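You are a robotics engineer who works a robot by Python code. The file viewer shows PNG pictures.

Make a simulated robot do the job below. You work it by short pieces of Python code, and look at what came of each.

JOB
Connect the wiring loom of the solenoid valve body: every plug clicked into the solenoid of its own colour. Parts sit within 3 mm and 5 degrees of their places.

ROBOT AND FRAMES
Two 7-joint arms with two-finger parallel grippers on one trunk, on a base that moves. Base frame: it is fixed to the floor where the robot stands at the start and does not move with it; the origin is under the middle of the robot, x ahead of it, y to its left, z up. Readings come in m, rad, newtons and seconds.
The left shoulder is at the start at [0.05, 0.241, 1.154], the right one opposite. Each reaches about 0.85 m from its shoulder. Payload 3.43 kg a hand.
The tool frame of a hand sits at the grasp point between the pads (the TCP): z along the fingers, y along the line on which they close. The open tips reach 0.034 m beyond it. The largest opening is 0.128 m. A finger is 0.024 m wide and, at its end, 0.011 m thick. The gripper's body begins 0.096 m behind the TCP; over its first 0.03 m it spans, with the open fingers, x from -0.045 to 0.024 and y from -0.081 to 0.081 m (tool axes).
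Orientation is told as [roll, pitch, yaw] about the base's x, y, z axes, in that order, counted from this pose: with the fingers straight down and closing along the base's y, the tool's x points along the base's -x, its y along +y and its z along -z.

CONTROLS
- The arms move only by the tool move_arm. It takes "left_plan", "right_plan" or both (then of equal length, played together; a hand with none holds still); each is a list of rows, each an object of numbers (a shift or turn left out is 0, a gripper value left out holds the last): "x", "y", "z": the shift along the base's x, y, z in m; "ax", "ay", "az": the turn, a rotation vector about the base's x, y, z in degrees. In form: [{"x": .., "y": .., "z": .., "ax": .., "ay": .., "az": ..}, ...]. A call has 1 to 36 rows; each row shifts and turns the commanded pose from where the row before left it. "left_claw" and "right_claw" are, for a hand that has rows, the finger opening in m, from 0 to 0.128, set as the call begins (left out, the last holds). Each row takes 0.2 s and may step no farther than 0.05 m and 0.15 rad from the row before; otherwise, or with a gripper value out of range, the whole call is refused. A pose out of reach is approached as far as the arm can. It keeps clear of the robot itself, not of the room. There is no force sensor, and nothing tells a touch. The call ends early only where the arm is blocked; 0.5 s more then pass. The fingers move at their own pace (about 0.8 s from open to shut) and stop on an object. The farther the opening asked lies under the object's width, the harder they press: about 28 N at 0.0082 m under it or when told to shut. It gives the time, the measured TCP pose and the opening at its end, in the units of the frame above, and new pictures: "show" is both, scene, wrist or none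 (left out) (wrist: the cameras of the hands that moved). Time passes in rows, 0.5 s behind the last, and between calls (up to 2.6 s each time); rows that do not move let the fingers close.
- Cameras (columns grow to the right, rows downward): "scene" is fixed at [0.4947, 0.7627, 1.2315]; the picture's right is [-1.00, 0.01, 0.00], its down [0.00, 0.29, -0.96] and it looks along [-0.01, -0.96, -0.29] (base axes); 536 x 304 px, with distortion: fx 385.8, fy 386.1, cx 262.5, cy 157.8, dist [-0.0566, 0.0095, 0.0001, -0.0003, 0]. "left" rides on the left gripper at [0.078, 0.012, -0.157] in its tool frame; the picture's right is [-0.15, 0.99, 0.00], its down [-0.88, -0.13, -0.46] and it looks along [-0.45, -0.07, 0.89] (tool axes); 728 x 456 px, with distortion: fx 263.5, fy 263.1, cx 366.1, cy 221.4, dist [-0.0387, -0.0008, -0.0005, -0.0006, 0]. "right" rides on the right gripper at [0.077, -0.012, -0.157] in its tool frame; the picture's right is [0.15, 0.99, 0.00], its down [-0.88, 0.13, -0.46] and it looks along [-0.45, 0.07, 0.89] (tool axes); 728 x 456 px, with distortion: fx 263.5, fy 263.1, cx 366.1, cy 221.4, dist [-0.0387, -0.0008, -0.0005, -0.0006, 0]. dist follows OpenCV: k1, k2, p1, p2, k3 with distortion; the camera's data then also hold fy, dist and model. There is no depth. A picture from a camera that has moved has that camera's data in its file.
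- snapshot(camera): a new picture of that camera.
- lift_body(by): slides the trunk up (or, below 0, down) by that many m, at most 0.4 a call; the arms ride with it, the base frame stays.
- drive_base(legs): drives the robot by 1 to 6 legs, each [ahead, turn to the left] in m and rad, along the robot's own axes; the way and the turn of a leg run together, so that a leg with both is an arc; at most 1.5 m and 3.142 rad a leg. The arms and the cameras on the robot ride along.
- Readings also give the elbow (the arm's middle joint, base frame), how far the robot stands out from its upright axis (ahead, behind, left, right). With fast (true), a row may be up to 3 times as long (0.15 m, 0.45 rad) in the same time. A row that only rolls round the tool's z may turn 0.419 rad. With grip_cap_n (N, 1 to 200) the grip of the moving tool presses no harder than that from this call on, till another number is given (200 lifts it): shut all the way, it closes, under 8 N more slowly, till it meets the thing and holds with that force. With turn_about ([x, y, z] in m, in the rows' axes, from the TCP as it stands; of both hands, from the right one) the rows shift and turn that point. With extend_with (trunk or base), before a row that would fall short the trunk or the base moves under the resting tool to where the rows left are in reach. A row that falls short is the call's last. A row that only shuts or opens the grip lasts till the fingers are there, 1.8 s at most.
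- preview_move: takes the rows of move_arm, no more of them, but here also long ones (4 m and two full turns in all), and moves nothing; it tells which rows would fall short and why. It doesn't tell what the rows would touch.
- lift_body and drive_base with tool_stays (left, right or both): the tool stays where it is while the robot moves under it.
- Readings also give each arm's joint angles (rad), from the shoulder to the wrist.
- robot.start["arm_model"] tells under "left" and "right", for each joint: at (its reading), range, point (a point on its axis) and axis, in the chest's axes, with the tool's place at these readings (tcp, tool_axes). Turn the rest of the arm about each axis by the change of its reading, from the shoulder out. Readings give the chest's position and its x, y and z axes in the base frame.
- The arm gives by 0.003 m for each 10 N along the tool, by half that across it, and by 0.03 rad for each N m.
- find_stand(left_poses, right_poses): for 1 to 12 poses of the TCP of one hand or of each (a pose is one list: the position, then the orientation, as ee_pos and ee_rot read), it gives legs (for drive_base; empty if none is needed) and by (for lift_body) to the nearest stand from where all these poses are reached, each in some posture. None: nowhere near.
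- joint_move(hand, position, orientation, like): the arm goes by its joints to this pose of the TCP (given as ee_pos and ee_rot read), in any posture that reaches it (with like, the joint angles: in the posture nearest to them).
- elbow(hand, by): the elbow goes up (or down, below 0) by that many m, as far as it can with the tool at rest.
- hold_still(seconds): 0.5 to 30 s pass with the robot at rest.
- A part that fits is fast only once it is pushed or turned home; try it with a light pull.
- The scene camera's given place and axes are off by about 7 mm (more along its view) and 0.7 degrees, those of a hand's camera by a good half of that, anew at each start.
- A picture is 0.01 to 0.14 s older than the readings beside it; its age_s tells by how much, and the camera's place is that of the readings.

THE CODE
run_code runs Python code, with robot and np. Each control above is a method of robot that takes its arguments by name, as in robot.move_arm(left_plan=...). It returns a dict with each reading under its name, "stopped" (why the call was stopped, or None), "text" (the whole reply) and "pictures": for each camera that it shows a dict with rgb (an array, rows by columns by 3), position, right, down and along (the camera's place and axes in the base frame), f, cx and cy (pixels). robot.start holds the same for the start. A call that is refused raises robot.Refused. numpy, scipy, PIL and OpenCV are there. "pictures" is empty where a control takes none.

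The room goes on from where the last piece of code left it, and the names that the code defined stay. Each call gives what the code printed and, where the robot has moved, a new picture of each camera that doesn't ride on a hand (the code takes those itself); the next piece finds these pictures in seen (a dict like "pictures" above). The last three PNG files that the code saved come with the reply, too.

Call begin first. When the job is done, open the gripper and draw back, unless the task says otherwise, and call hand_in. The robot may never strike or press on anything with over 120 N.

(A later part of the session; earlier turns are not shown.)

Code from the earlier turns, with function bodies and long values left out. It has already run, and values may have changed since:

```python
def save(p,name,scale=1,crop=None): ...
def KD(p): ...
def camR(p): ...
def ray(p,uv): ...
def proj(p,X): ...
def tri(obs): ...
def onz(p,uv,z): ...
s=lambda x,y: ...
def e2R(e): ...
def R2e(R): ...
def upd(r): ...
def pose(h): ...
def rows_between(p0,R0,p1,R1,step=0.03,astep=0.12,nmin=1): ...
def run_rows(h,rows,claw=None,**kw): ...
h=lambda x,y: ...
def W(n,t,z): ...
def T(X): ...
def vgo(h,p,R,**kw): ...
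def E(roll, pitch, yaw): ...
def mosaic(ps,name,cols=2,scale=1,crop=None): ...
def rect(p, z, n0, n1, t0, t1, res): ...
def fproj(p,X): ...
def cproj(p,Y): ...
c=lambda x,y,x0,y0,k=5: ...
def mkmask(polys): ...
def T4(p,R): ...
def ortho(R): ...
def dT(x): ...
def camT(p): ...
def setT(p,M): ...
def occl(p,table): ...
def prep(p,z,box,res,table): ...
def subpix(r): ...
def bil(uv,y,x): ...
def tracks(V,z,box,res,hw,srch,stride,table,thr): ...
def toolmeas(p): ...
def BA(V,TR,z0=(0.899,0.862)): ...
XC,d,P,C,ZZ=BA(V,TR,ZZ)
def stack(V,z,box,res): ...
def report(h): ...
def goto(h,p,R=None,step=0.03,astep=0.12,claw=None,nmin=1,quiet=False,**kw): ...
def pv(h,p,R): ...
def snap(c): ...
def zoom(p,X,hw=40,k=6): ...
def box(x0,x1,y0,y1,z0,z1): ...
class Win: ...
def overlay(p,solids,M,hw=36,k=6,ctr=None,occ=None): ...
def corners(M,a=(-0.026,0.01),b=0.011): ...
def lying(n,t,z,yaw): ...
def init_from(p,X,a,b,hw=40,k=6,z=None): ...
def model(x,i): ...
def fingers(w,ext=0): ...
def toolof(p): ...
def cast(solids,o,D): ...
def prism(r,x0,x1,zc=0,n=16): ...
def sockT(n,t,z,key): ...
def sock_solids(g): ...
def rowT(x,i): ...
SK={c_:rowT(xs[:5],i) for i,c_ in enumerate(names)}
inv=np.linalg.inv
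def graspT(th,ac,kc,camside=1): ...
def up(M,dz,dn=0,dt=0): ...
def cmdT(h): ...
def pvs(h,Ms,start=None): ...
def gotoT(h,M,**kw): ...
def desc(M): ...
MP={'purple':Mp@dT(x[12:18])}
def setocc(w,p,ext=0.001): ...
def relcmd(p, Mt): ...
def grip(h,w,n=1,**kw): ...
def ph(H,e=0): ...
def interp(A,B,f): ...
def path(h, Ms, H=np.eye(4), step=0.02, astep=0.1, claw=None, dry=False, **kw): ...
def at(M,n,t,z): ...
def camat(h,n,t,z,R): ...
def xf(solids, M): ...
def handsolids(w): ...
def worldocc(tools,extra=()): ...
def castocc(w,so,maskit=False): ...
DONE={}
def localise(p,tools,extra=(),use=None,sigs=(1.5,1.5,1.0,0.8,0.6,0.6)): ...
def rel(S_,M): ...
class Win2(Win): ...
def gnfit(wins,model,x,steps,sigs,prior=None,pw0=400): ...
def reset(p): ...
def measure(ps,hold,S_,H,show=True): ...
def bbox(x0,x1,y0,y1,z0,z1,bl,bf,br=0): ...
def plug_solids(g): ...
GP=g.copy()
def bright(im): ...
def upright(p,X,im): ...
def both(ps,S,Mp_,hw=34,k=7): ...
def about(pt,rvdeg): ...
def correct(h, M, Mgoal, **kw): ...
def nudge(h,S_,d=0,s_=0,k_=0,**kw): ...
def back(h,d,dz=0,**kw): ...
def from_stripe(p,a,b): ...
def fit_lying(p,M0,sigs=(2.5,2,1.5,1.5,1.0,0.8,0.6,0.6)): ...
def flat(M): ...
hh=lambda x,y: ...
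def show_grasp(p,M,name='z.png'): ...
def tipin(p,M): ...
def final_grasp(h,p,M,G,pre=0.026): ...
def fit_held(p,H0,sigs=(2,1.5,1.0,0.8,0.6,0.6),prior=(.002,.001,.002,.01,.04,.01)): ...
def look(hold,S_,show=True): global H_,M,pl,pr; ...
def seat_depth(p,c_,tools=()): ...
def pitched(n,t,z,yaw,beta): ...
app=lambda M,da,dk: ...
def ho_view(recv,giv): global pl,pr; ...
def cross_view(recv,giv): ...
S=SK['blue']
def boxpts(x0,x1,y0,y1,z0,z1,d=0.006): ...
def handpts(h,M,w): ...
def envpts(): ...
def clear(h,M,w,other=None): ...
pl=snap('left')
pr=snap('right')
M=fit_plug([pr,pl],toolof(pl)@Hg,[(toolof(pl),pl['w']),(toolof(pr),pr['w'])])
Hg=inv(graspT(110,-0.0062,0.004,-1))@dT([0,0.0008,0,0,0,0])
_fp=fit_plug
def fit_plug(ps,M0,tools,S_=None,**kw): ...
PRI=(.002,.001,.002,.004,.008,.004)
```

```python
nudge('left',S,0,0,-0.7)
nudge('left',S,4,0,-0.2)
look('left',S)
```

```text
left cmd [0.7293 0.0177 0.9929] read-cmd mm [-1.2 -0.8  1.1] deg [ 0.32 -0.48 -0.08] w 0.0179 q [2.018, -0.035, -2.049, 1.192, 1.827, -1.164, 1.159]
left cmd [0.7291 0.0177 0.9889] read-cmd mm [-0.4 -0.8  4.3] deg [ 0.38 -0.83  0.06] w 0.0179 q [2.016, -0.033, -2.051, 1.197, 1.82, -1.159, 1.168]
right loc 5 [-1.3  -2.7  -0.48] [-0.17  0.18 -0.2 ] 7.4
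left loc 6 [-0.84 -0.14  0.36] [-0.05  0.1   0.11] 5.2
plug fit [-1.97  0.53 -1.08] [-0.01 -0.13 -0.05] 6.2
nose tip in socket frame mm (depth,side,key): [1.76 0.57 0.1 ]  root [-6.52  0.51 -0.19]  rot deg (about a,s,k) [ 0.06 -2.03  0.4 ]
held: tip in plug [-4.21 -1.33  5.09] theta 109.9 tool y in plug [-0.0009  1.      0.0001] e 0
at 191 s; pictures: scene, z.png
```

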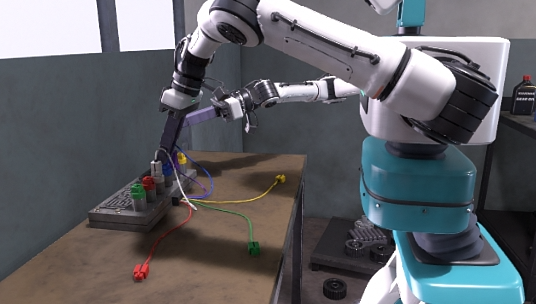

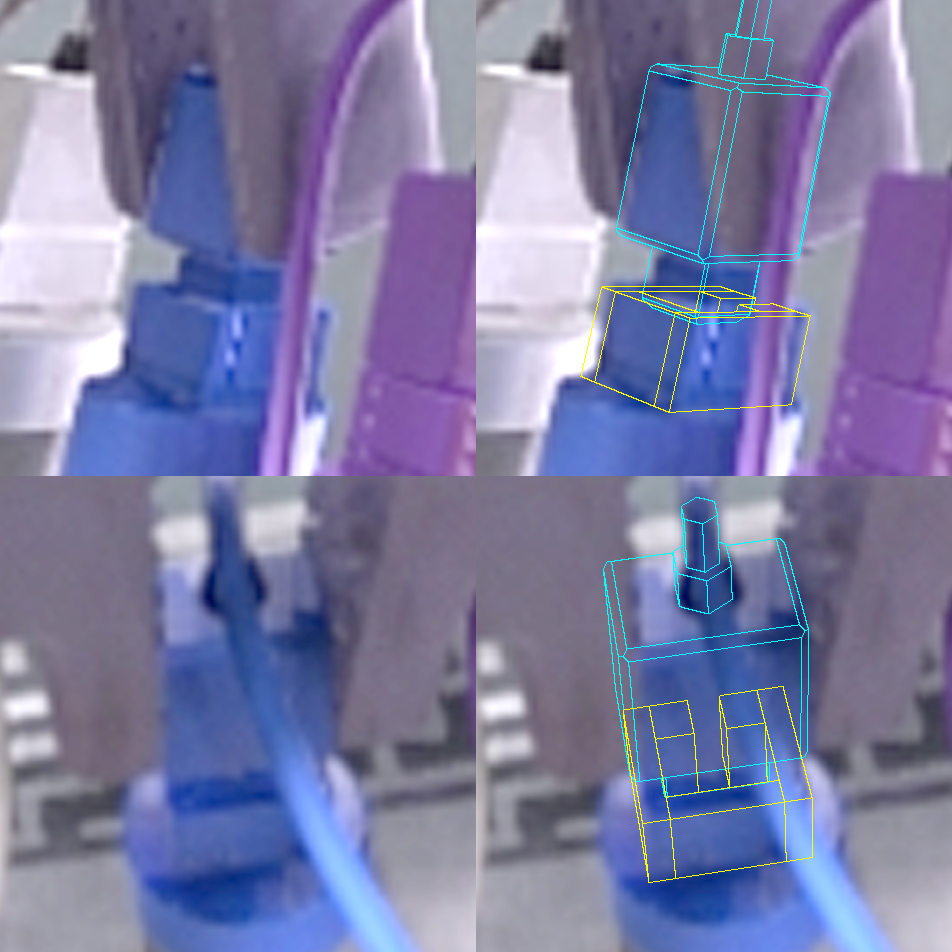

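```python
def tilt(h,S_,rv,depth=0.001):
    D=S_@about([depth,0,0],rv)@inv(S_);return gotoT(h,D@cmdT(h),astep=0.015)
tilt('left',S,[0,1.8,0])
nudge('left',S,4,0,-0.4)
look('left',S)
```

```text
left cmd [0.7304 0.0177 0.9891] read-cmd mm [-1.2 -1.1  3.1] deg [ 0.17 -0.79  0.09] w 0.0179 q [1.998, -0.04, -2.037, 1.15, 1.848, -1.187, 1.126]
left cmd [0.73   0.0177 0.9851] read-cmd mm [-0.7 -1.2  2.5] deg [ 0.06 -0.8   0.05] w 0.0179 q [2.005, -0.045, -2.061, 1.154, 1.868, -1.168, 1.126]
right loc 5 [-1.76 -2.93 -0.36] [-0.18  0.25 -0.1 ] 7.6
left loc 6 [-0.44 -0.54 -0.92] [-0.04  0.26  0.13] 5.2
plug fit [-1.21  1.11 -1.21] [0.05 0.14 0.06] 6.5
nose tip in socket frame mm (depth,side,key): [ 6.8   1.22 -0.15]  root [-1.48  1.19 -0.16]  rot deg (about a,s,k) [ 0.05 -0.1   0.2 ]
held: tip in plug [-5.  -1.9  5.2] theta 110.1 tool y in plug [ 0.001   1.     -0.0009] e 0
at 194 s; pictures: scene, z.png
```

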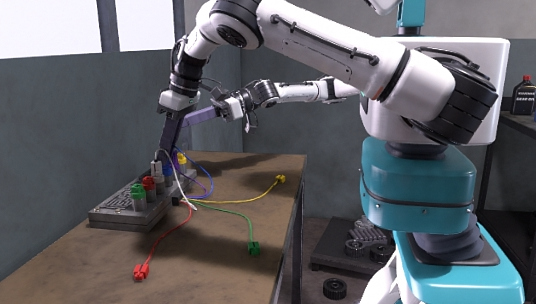

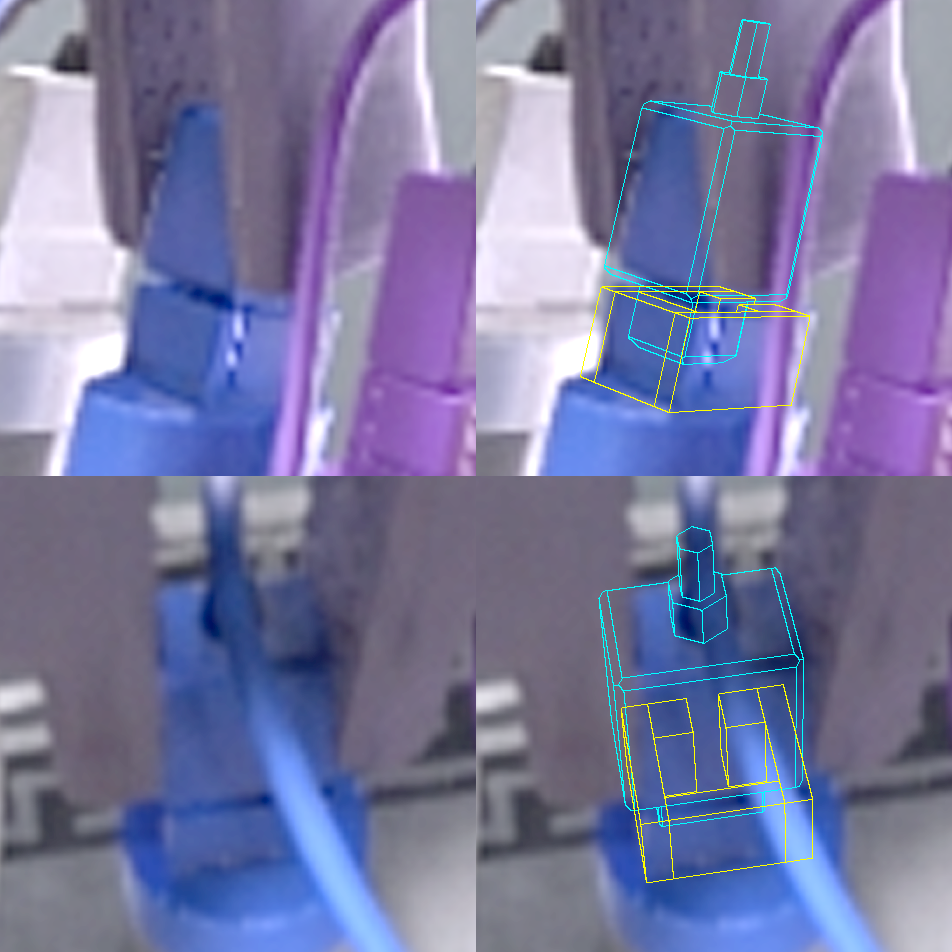

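```python
Hg=inv(graspT(110,-0.0055,0.0045,-1))@dT([0,0.0008,0,0,0,0]);PRI=(.002,.0003,.001,.004,.008,.004)
prs=[pr]
nudge('left',S,3,0,-0.2);look('left',S,False);prs.append(pr)
nudge('left',S,3,0,-0.2);look('left',S);prs.append(pr)
mosaic([upright(q,S[:3,3],bright(zoom(q,S[:3,3]+[0,0,0.004],24,10))) for q in prs],'z2.png',3)
```

```text
left cmd [0.7298 0.0177 0.9821] read-cmd mm [-0.3 -0.3  5.5] deg [ 0.17 -0.79  0.26] w 0.0179 q [2.004, -0.045, -2.063, 1.154, 1.864, -1.164, 1.129]
right loc 5 [-1.07 -1.56 -0.5 ] [-0.21  0.12 -0.17] 7.9
left loc 6 [-1.61  0.13 -0.57] [-0.05  0.16  0.19] 5.1
plug fit [-0.46  0.49 -1.48] [-0.02  0.36 -0.04] 6.9
nose tip in socket frame mm (depth,side,key): [ 7.76  0.55 -0.97]  root [-0.52  0.53 -0.94]  rot deg (about a,s,k) [-0.1   0.23  0.16]
held: tip in plug [-5.08 -1.29  5.95] theta 110.4 tool y in plug [-0.0007  1.      0.0004] e 0
left cmd [0.7296 0.0177 0.9791] read-cmd mm [-0.2 -0.3  8.4] deg [ 0.17 -1.08  0.31] w 0.0179 q [2.002, -0.045, -2.063, 1.155, 1.859, -1.162, 1.133]
right loc 5 [-1.64 -2.75 -1.07] [-0.26  0.2  -0.25] 7.5
left loc 6 [-0.46 -0.2  -0.11] [-0.08  0.24  0.13] 5.1
plug fit [-0.77  0.42 -1.1 ] [-0.01  0.36 -0.06] 6.5
nose tip in socket frame mm (depth,side,key): [ 7.45  0.36 -0.5 ]  root [-0.83  0.34 -0.51]  rot deg (about a,s,k) [-0.12 -0.12  0.19]
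held: tip in plug [-4.77 -1.22  5.57] theta 110.4 tool y in plug [-0.0011  1.      0.0001] e 0
at 196 s; pictures: scene, z.png, z2.png
```

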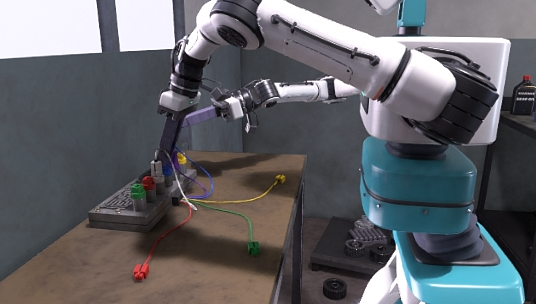

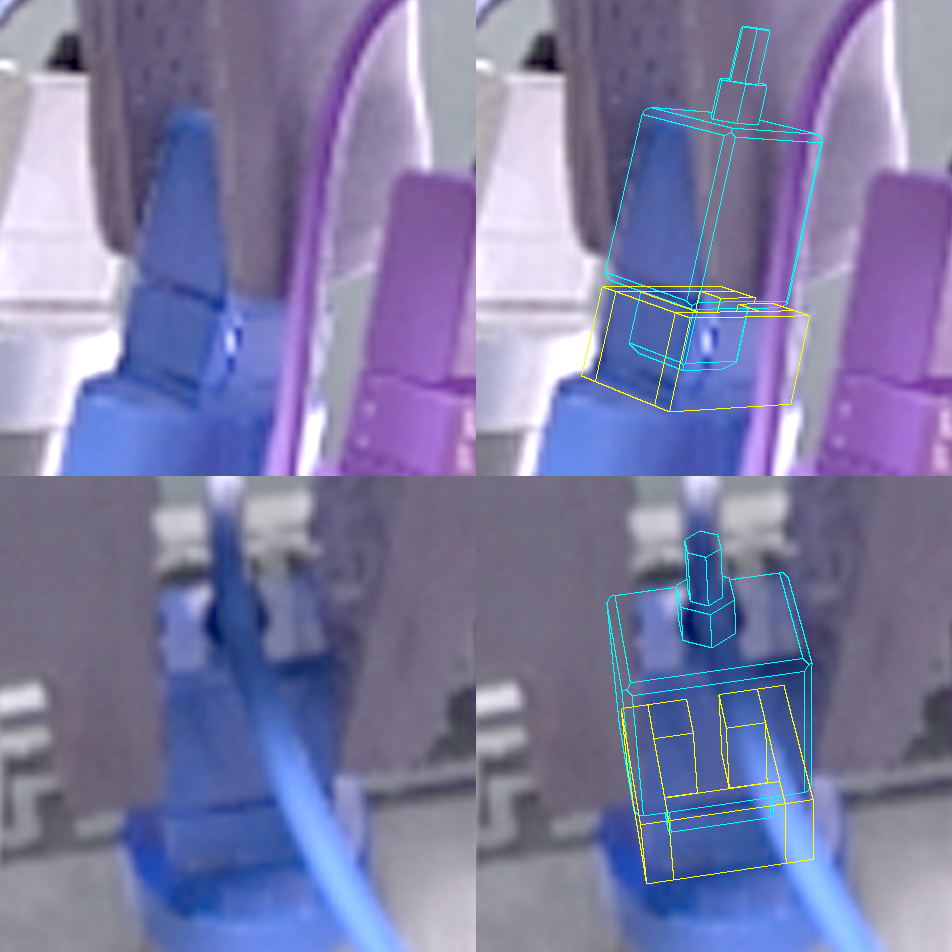

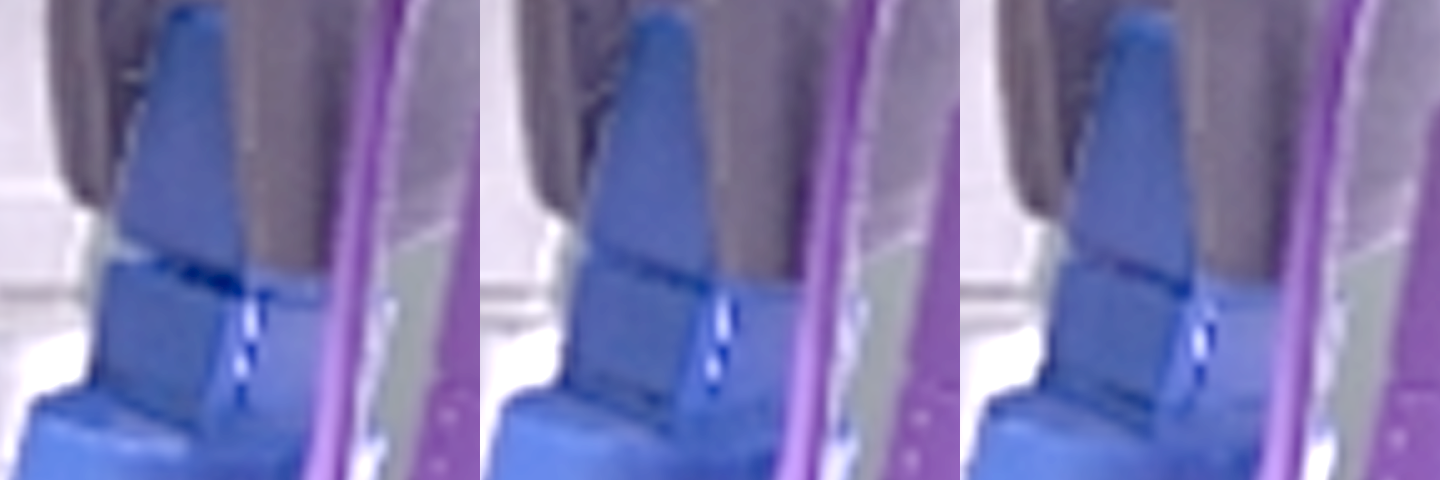

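```python
nudge('left',S,2.5,0,-0.2);look('left',S,False);prs=[pr]
nudge('left',S,-11,0,0.6,step=0.002);look('left',S,False);prs.append(pr)
nudge('left',S,-3.5,0,0);look('left',S,False);prs.append(pr)
mosaic([upright(q,S[:3,3],bright(zoom(q,S[:3,3]+[0,0,0.004],24,10))) for q in prs],'z2.png',3)
```

```text
left cmd [0.7294 0.0177 0.9766] read-cmd mm [-0.2 -0.3 10.8] deg [ 0.07 -1.25  0.39] w 0.0179 q [2.002, -0.044, -2.063, 1.161, 1.854, -1.159, 1.14]
right loc 5 [-1.98 -3.12 -0.89] [-0.28  0.34 -0.35] 7.7
left loc 6 [-1.19 -0.09 -0.73] [-0.06  0.34  0.17] 5.2
plug fit [-0.6   0.58 -1.08] [ 0.02  0.23 -0.04] 6.6
nose tip in socket frame mm (depth,side,key): [ 7.7   0.48 -0.5 ]  root [-0.58  0.46 -0.58]  rot deg (about a,s,k) [-0.18 -0.56  0.16]
held: tip in plug [-4.92 -1.38  5.56] theta 110.2 tool y in plug [-0.0006  1.     -0.0003] e 0
left cmd [0.73   0.0177 0.9876] read-cmd mm [-0.4 -0.4 -0.1] deg [ 0.22 -0.79  0.16] w 0.0179 q [2.002, -0.044, -2.056, 1.155, 1.859, -1.171, 1.129]
right loc 5 [-1.16 -1.9  -0.8 ] [-0.22  0.15 -0.3 ] 7.7
left loc 6 [-0.66 -0.35 -0.15] [-0.06  0.22  0.07] 5.2
plug fit [-0.68  0.62 -1.27] [0.04 0.31 0.02] 6.9
nose tip in socket frame mm (depth,side,key): [ 7.48  0.6  -0.72]  root [-0.81  0.56 -0.7 ]  rot deg (about a,s,k) [-0.02  0.15  0.25]
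held: tip in plug [-4.85 -1.41  5.75] theta 110.3 tool y in plug [ 0.0004  1.     -0.0007] e 0
left cmd [0.73   0.0177 0.9911] read-cmd mm [-0.2 -0.4 -3.5] deg [ 0.11 -0.45  0.18] w 0.0179 q [2.0, -0.045, -2.053, 1.148, 1.864, -1.176, 1.122]
right loc 5 [-1.26 -1.94 -0.72] [-0.13  0.23 -0.24] 7.5
left loc 6 [-0.9  -0.75 -0.11] [-0.11  0.18  0.13] 5.2
plug fit [-0.65  0.59 -0.82] [0.05 0.17 0.03] 6.5
nose tip in socket frame mm (depth,side,key): [ 7.59  0.59 -0.26]  root [-0.69  0.55 -0.21]  rot deg (about a,s,k) [0.06 0.37 0.32]
held: tip in plug [-4.87 -1.39  5.3 ] theta 110.2 tool y in plug [ 0.0006  1.     -0.0008] e 0
at 199 s; pictures: scene, z2.png
```

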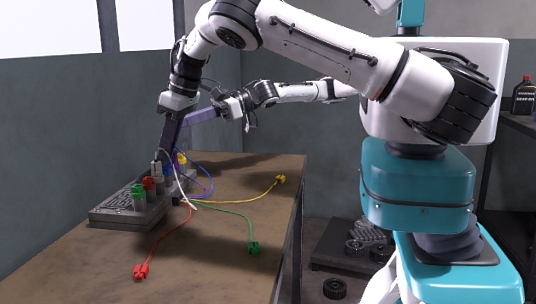

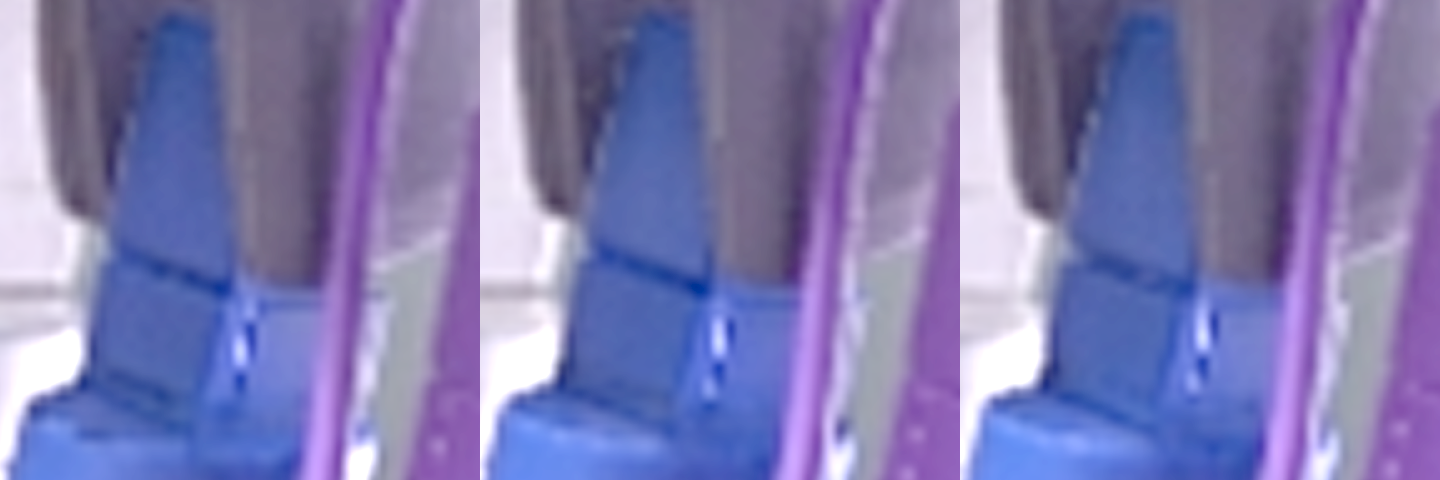

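```python
nudge('left',S,3.5,0,0,step=0.002)
grip('left',0.028,4)
back('left',0.02,step=0.007);back('left',0.07,step=0.012)
DONE['blue']=SK['blue'].copy()
pl=snap('left');pr=snap('right');save(pr,'r.png',2);save(pl,'l.png',2)
localise(pr,[(toolof(pl),pl['w']),(toolof(pr),pr['w'])])
for c_ in DONE: seat_depth(pr,c_)
```

```text
left cmd [0.73   0.0177 0.9876] read-cmd mm [-0.3 -0.4 -0. ] deg [ 0.11 -0.45  0.18] w 0.0179 q [1.998, -0.045, -2.053, 1.148, 1.861, -1.176, 1.124]
left width 0.0279
left cmd [0.7234 0.0176 1.0065] read-cmd mm [-2.   0.3 -2.5] deg [ 0.06 -0.11  0.16] w 0.028 q [2.028, -0.028, -2.026, 1.173, 1.874, -1.21, 1.126]
left cmd [0.7004 0.0174 1.0726] read-cmd mm [-1.8 -1.6 -1.5] deg [ 0.06 -0.11  0.16] w 0.028 q [2.15, -0.007, -1.96, 1.201, 1.948, -1.316, 1.121]
right loc 5 [-1.81 -2.44 -0.62] [-0.3   0.09 -0.36] 7.1
purple socket shift [-0.14 -1.2   1.35] root [-0.93 -0.06 -0.03] deg [ 0.1 -0.1 -0.2] 5.3
white socket shift [-0.44  0.76 -1.8 ] root [-0.78 -0.01 -0.08] deg [0.  0.6 0.1] 5.3
blue socket shift [-0.1   0.01 -1.19] root [-0.76 -0.15  0.31] deg [-0.2  1.  -0.4] 6.3
at 204 s; pictures: scene, r.png, l.png
```

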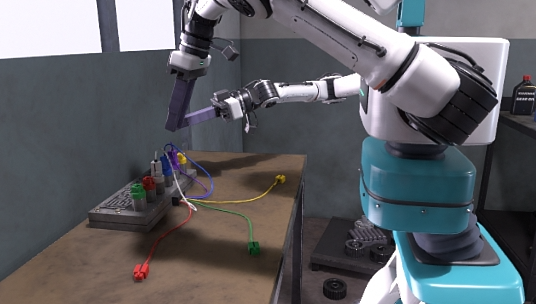

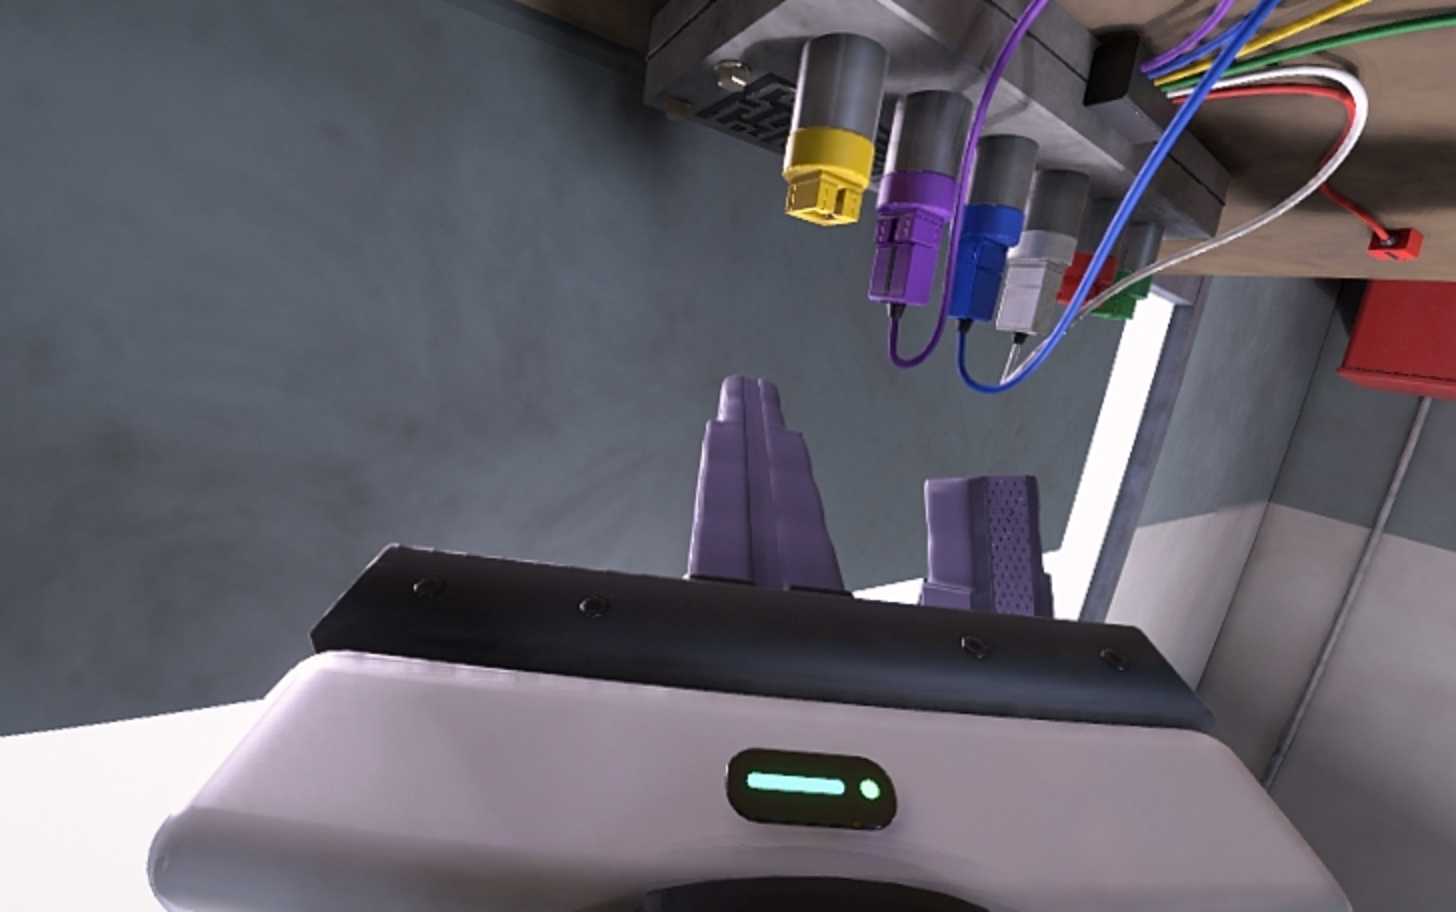

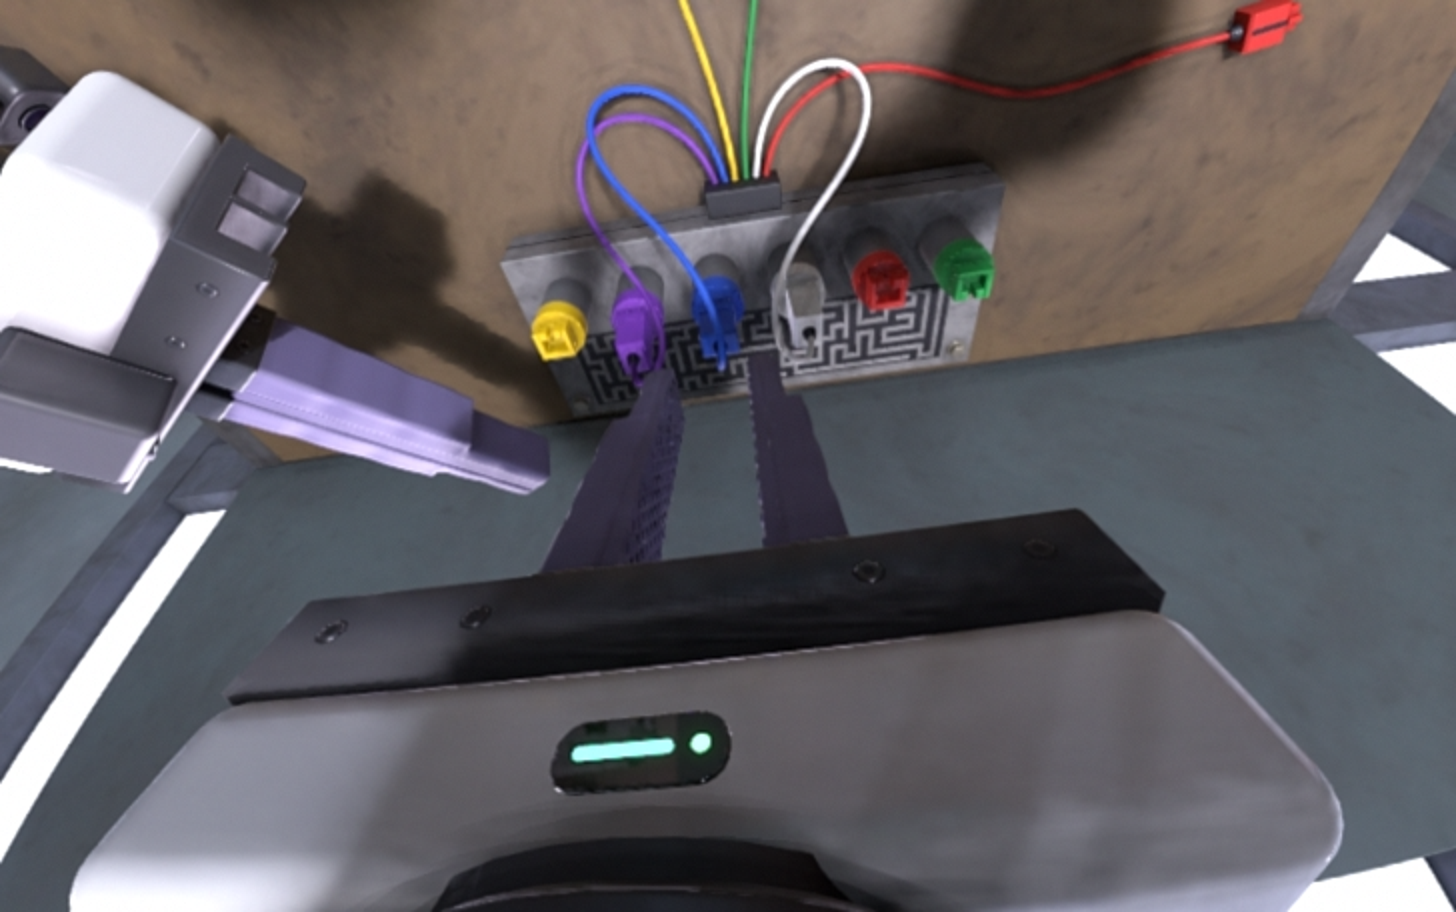

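```python
PRI=(.003,.003,.003,.02,.1,.02)
path('left',[up(cmdT('left'),0.04,-0.04,0.05),T4(W(0.62,0.30,1.12),E(0,-20,0))],step=0.03)
back('right',0.06,0.04)
path('right',[T4(W(0.56,-0.16,1.04),E(0,-10,55))],claw=0.045,step=0.03)
p=snap('right');My=flat(fit_lying(p,flat(MP['yellow'])))
G45=graspT(45,-0.009,0.003);S=SK['yellow']
clear('right',My@G45,0.045);clear('right',S@G45,0.034)
print(pvs('right',[up(My@G45,0.10),up(My@G45,0.02),My@G45,up(My@G45,0.08,0.04,0.03),up(S,0.04,-0.08,0)@G45,up(S,0.03)@G45,up(S,-0.012)@G45]))
show_grasp(p,My)
```

```text
left cmd [0.62 0.3  1.12] read-cmd mm [-0.3 -1.4 -2.8] deg [ 0.16 -0.28  0.17] w 0.028 q [2.457, 0.888, -2.054, 1.881, 1.868, -1.428, 0.894]
right cmd [ 0.6809 -0.1254  1.087 ] read-cmd mm [-0.4  1.2 -2.7] deg [-0.37 -0.22 -0.03] w 0.0003 q [1.215, 1.244, -1.187, 2.285, 0.595, -0.613, 0.951]
right cmd [ 0.56 -0.16  1.04] read-cmd mm [ 1.6 -2.6 -0.9] deg [-0.16 -0.37  0.22] w 0.0448 q [1.698, 0.969, -1.318, 2.011, 1.77, -1.688, 0.113]
lying fit [2.23 0.02 0.96] -1.81 7.6 pos [ 0.4805 -0.1575  0.872 ] a [-0.293 -0.956  0.   ] k [0. 0. 1.]
right: env 109 table 2 wall 260
right: env 8 table 87 wall 131
(9, 'every row is in reach')
at 211 s; pictures: scene, z.png
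```

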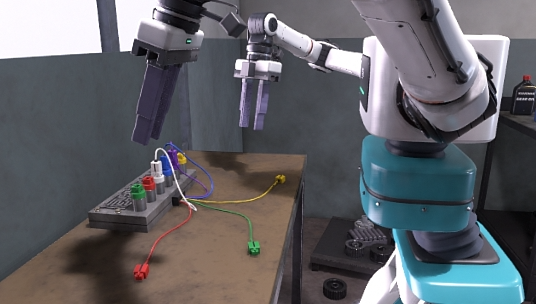

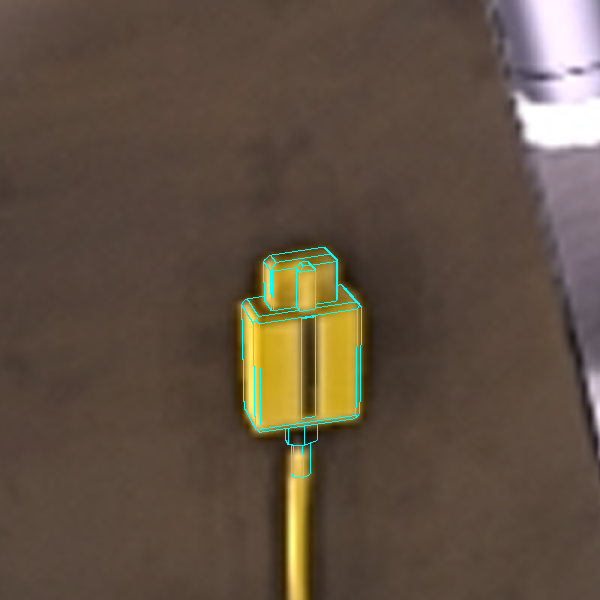

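```python
G45=graspT(45,-0.0085,0.0025)
path('right',[up(My@G45,0.09),up(My@G45,0.02)],claw=0.045,step=0.02)
p=snap('right');M=fit_lying(p,My);print(tipin(p,M)*1000)
p=final_grasp('right',p,M,G45)
gotoT('right',up(cmdT('right'),0.04,0.015,0.015),step=0.015)
p=snap('right');Hg=fit_held(p,inv(G45));show_grasp(p,toolof(p)@Hg)
```

```text
right cmd [ 0.4901 -0.1264  0.9176] read-cmd mm [ 2.3 -2.6 -2.2] deg [0.03 0.2  0.29] w 0.0448 q [1.929, 0.122, -2.185, 1.772, 1.988, -1.749, 0.138]
lying fit [-0.54 -0.3  -0.24] 0.42 6.4 pos [ 0.4804 -0.1569  0.8708] a [-0.286 -0.958  0.   ] k [0. 0. 1.]
[-5.3253  3.3745 20.9645]
right cmd [ 0.4876 -0.1224  0.8992] read-cmd mm [ 0.6 -1.7  0.1] deg [0.04 0.24 0.28] w 0.0448 q [1.906, 0.091, -2.208, 1.765, 1.981, -1.714, 0.15]
lying fit [-0.03 -0.61 -0.3 ] -0.42 7.1 pos [ 0.4798 -0.1567  0.8705] a [-0.293 -0.956  0.   ] k [0. 0. 1.]
remaining mm [ 0.9788  0.8976 -2.4301]
right cmd [ 0.4881 -0.1236  0.8972] read-cmd mm [ 0.8 -1.8 -1.2] deg [0.04 0.24 0.28] w 0.0448 q [1.902, 0.094, -2.213, 1.766, 1.974, -1.709, 0.15]
right width 0.0257
right width 0.0179
right cmd [ 0.5031 -0.1086  0.9372] read-cmd mm [ 0.1 -1.9 -1.3] deg [0.13 0.17 0.33] w 0.0179 q [1.946, 0.077, -2.155, 1.696, 2.019, -1.789, 0.098]
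held: tip in plug [-8.07  0.37  1.69] theta 44.8 tool y in plug [ 0.002  -0.9999  0.0109] e 5.5
at 219 s; pictures: scene, z.png
```

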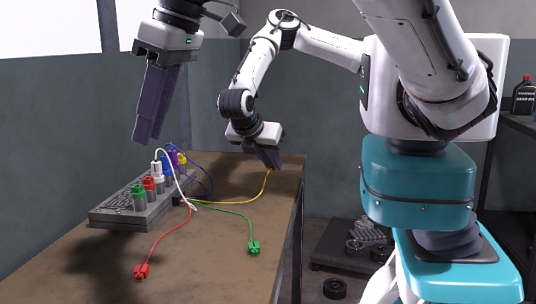

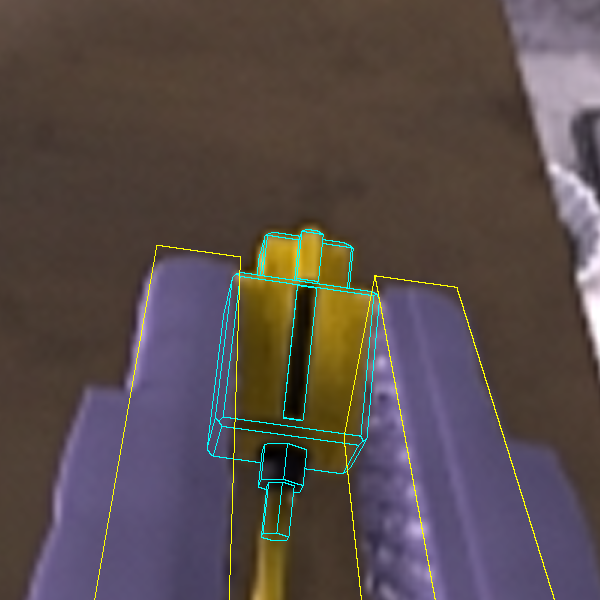

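```python
cur=cmdT('right')@Hg
path('right',[at(interp(cur,S,0.3),0.54,-0.11,0.955),at(interp(cur,S,0.7),0.61,-0.09,0.99),at(S,0.67,-0.085,0.995)],Hg,step=0.015)
pr=snap('right');save(pr,'r.png',2);save(snap('scene'),'s.png',4,(60,90,330,274))
```

```text
right cmd [ 0.6442 -0.0858  1.027 ] read-cmd mm [ 0.4 -1.5 -1.3] deg [-0.44 -0.4   0.09] w 0.0179 q [2.265, 0.599, -2.169, 2.243, 1.056, -1.124, 1.766]
at 224 s; pictures: scene, r.png, s.png
```

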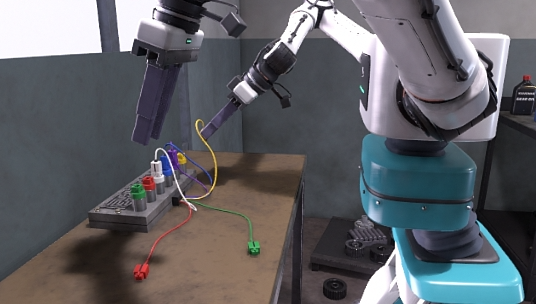

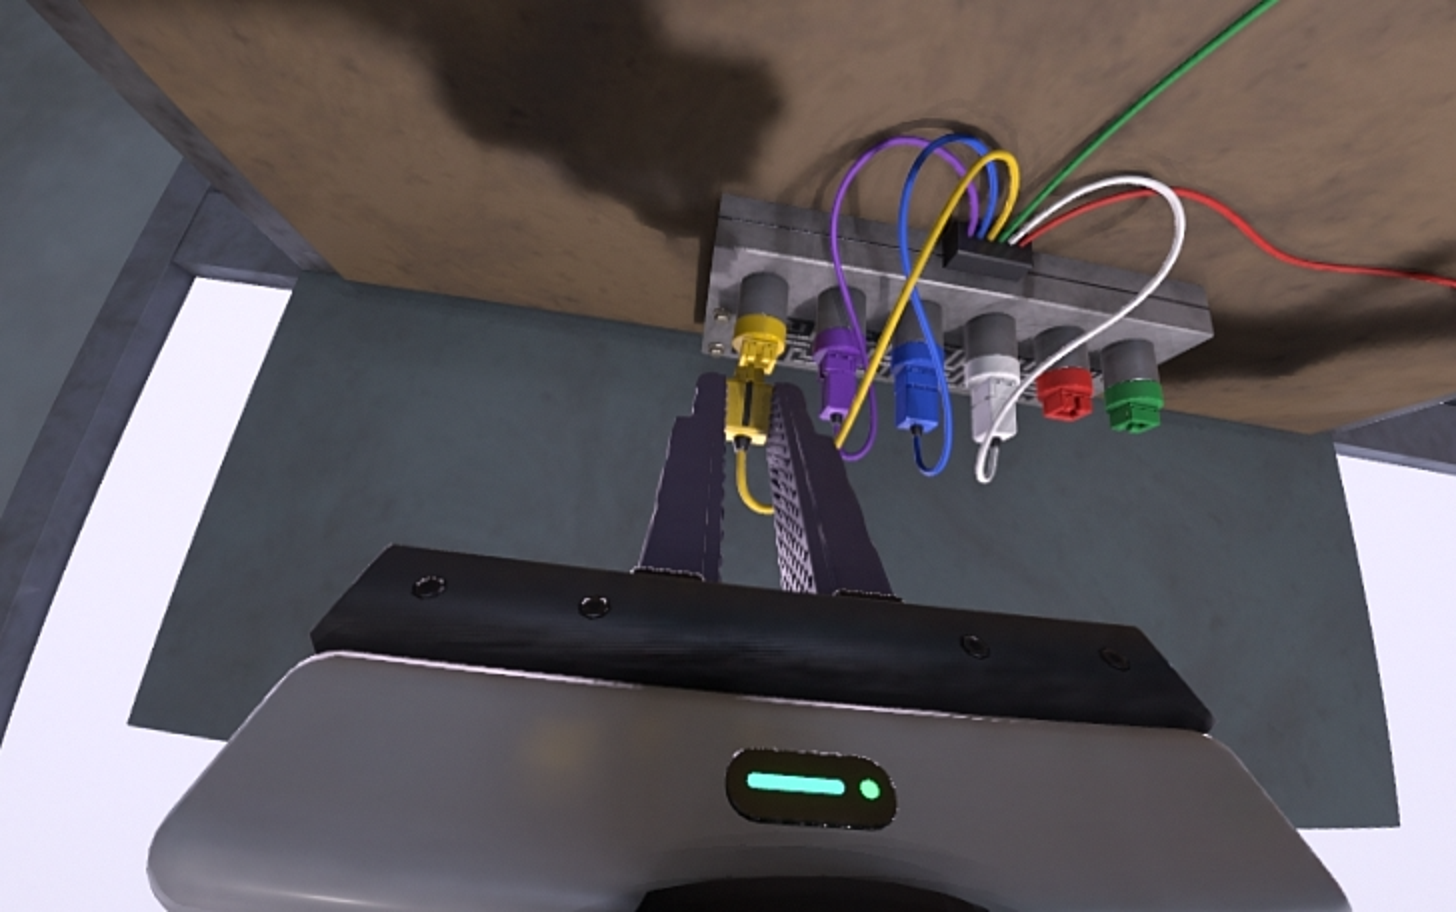

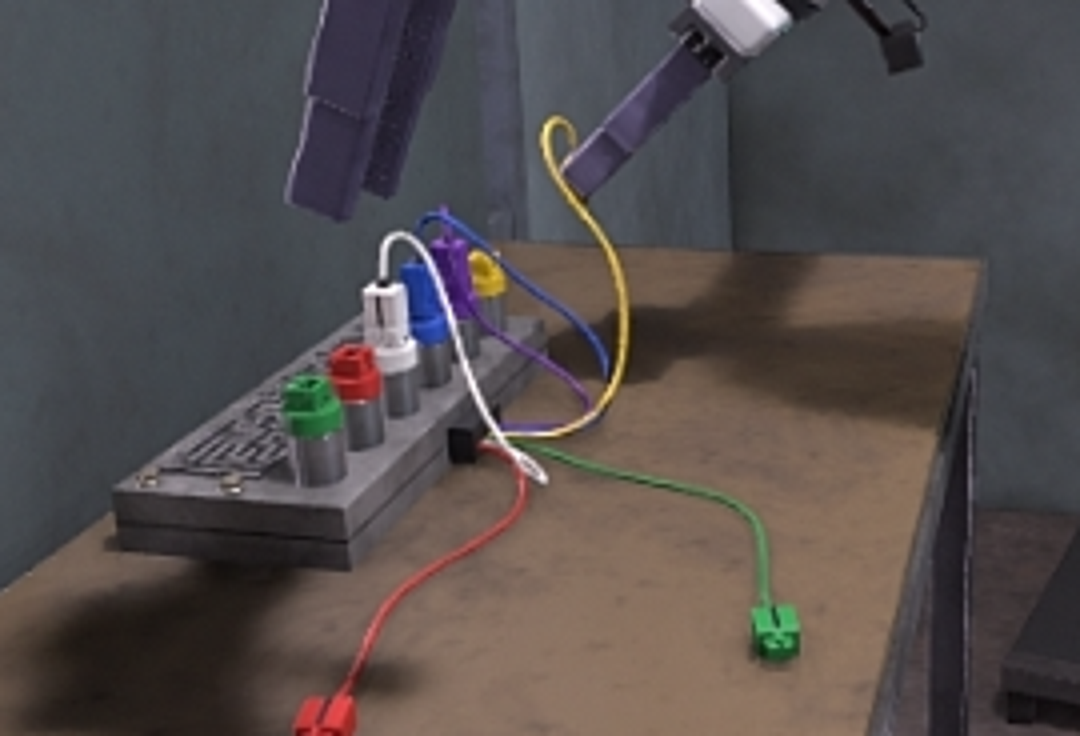

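```python
def where(h,M,X):
    q=dict(pr);setT(q,M@XC[h]);return fproj(q,X)[0].round(),round(float(np.linalg.norm(X-q['position'])),3)
oth=[(up(S,dz,dn)@inv(Hg),0.034) for dz,dn in((0,0),(0.04,0),(0.045,-0.07))]
for cam,e in [((0.58,0.14,1.0),(0,-78,-25)),((0.60,0.13,1.0),(0,-80,-30)),((0.60,0.11,1.0),(0,-80,-15)),((0.61,0.12,1.0),(-25,-80,0))]:
    Mv=camat('left',*cam,E(*e));print(cam,e,where('left',Mv,S[:3,3]));clear('left',Mv,0,oth);print(pvs('left',[up(Mv,0.04,-0.02,0.05),Mv])[1][:150])
```

```text
(0.58, 0.14, 1.0) (0, -78, -25) (array([216., 114.]), 0.272)
left: env 42 table 104 wall 107 other 3 other 5 other 13
every row is in reach
(0.6, 0.13, 1.0) (0, -80, -30) (array([226.,  97.]), 0.253)
left: env 51 table 105 wall 98 other 2 other 1 other 8
every row is in reach
(0.6, 0.11, 1.0) (0, -80, -15) (array([146.,  98.]), 0.237)
left: env 54 table 105 wall 75 other 1 other 1 other 3
every row is in reach
(0.61, 0.12, 1.0) (-25, -80, 0) (array([188.,  77.]), 0.239)
left: env 58 table 103 wall 77 other 2 other 1 other 11
every row is in reach
at 224 s; pictures: scene
```

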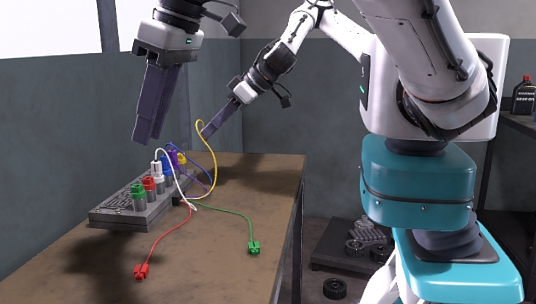

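```python
Mv=camat('left',0.60,0.18,1.0,E(0,-80,-28));print(where('left',Mv,S[:3,3]));clear('left',Mv,0,oth)
path('left',[up(Mv,0.05,-0.02,0.05),Mv],claw=0.0,step=0.025)
pl=snap('left');pr=snap('right')
tools=[(toolof(pl),pl['w']),(toolof(pr),pr['w'])]
path('right',[up(S,0.035,-0.02),up(S,0.03),up(S,0.015)],Hg,step=0.008)
look('right',S);save(pl,'l.png',2)
```

```text
(array([183., 111.]), 0.295)
left: env 51 table 105 wall 94 other 41 other 41 other 50
left cmd [0.7446 0.0827 1.0458] read-cmd mm [-0.9  0.  -2.5] deg [-0.05 -0.02  0.1 ] w 0.0001 q [1.674, 0.665, -1.92, 2.005, -0.077, -0.831, 1.81]
right cmd [ 0.7122 -0.0765  0.9977] read-cmd mm [ 1.8 -0.5 -1.1] deg [-0.4  -0.34  0.31] w 0.0179 q [2.117, 0.51, -2.187, 1.983, 1.0, -1.018, 1.682]
left loc 5 [-0.74  0.66 -0.27] [ 0.38  0.08 -0.09] 5.5
right loc 6 [-0.88 -0.19 -0.25] [ 0.1  -0.05  0.1 ] 6.8
plug fit [ 0.48 -0.09 -1.21] [-0.93 -0.24  0.6 ] 8.4
nose tip in socket frame mm (depth,side,key): [-5.7   0.87 -4.05]  root [-13.98   0.71  -4.03]  rot deg (about a,s,k) [-1.09  0.1   1.15]
held: tip in plug [-8.53  0.5   2.95] theta 44.5 tool y in plug [-0.0086 -0.9999 -0.0053] e 0
at 230 s; pictures: scene, z.png, l.png
```

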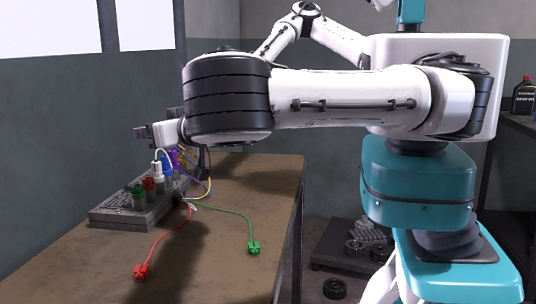

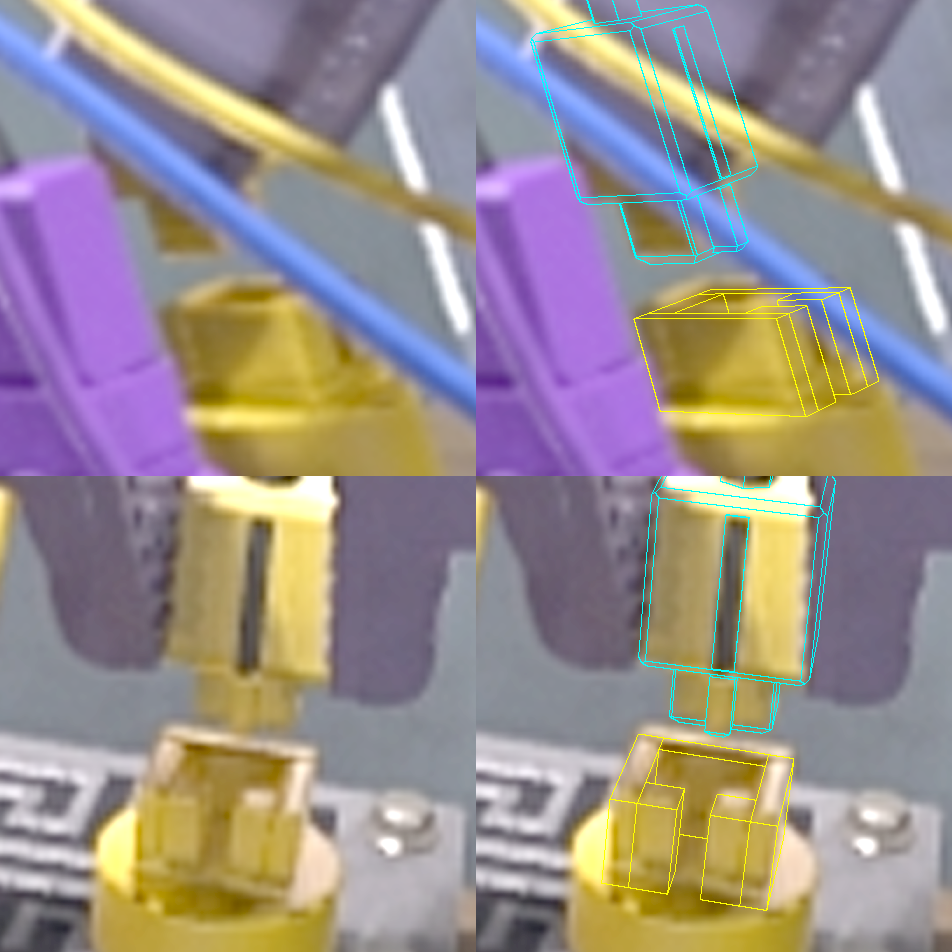

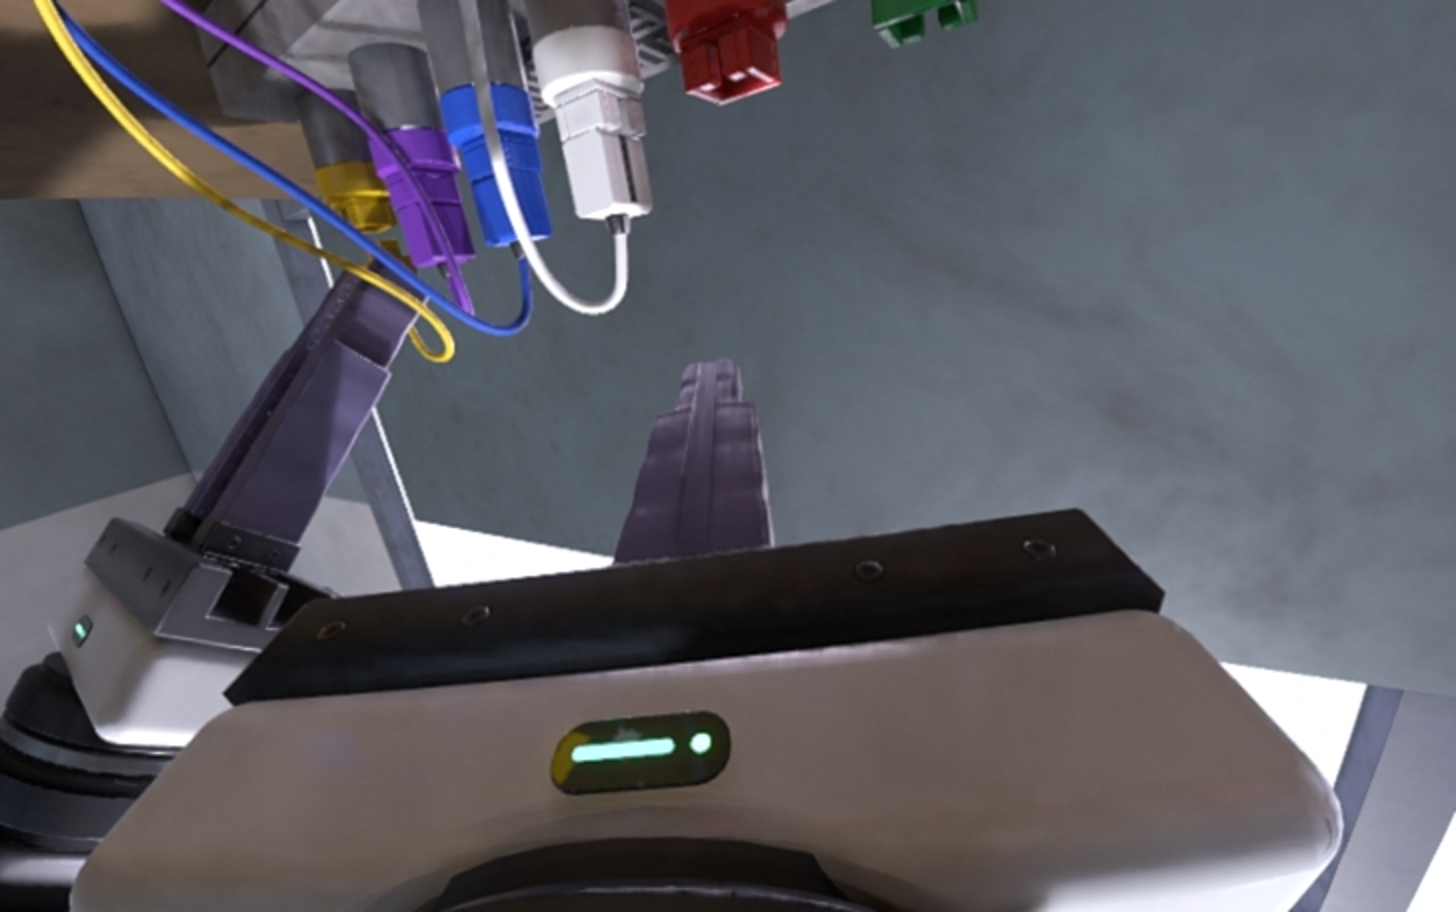

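```python
Hg=inv(graspT(44.7,-0.0085,0.0029))@dT([0,0.0004,0,0,0,0]);PRI=(.002,.001,.002,.006,.015,.006)
path('left',[up(cmdT('left'),-0.018,-0.01)],step=0.01)
M2=toolof(pr)@Hg;M2[:3,3]=M[:3,3];rel(S,M2)
correct('right',M2,up(S,GP[4]+0.004),step=0.002)
look('right',S)
```

```text
left cmd [0.7346 0.0827 1.0278] read-cmd mm [-1.   1.  -2.6] deg [-0.01  0.02  0.1 ] w 0.0001 q [1.616, 0.672, -1.918, 2.026, -0.14, -0.86, 1.82]
nose tip in socket frame mm (depth,side,key): [-5.7   0.8  -4.07]  root [-13.98   0.71  -4.03]  rot deg (about a,s,k) [-0.78  0.26  0.66]
right cmd [ 0.7083 -0.0758  0.9961] read-cmd mm [ 2.5 -1.1 -0.7] deg [-0.62 -0.07 -0.12] w 0.0179 q [2.126, 0.501, -2.192, 1.986, 1.019, -1.023, 1.707]
left loc 6 [-0.27  0.89 -0.4 ] [-0.03 -0.37  0.06] 5.1
right loc 6 [-0.44 -0.74 -1.14] [ 0.   -0.05 -0.04] 6.9
plug fit [-0.11 -0.88 -0.11] [ 0.03 -0.25  0.26] 8.1
nose tip in socket frame mm (depth,side,key): [-3.87 -0.1  -0.51]  root [-12.16  -0.15  -0.61]  rot deg (about a,s,k) [ 0.27 -0.65  0.36]
held: tip in plug [-8.38  0.52  3.05] theta 44.4 tool y in plug [-0.0046 -1.      0.0004] e 0
at 232 s; pictures: scene, z.png
```

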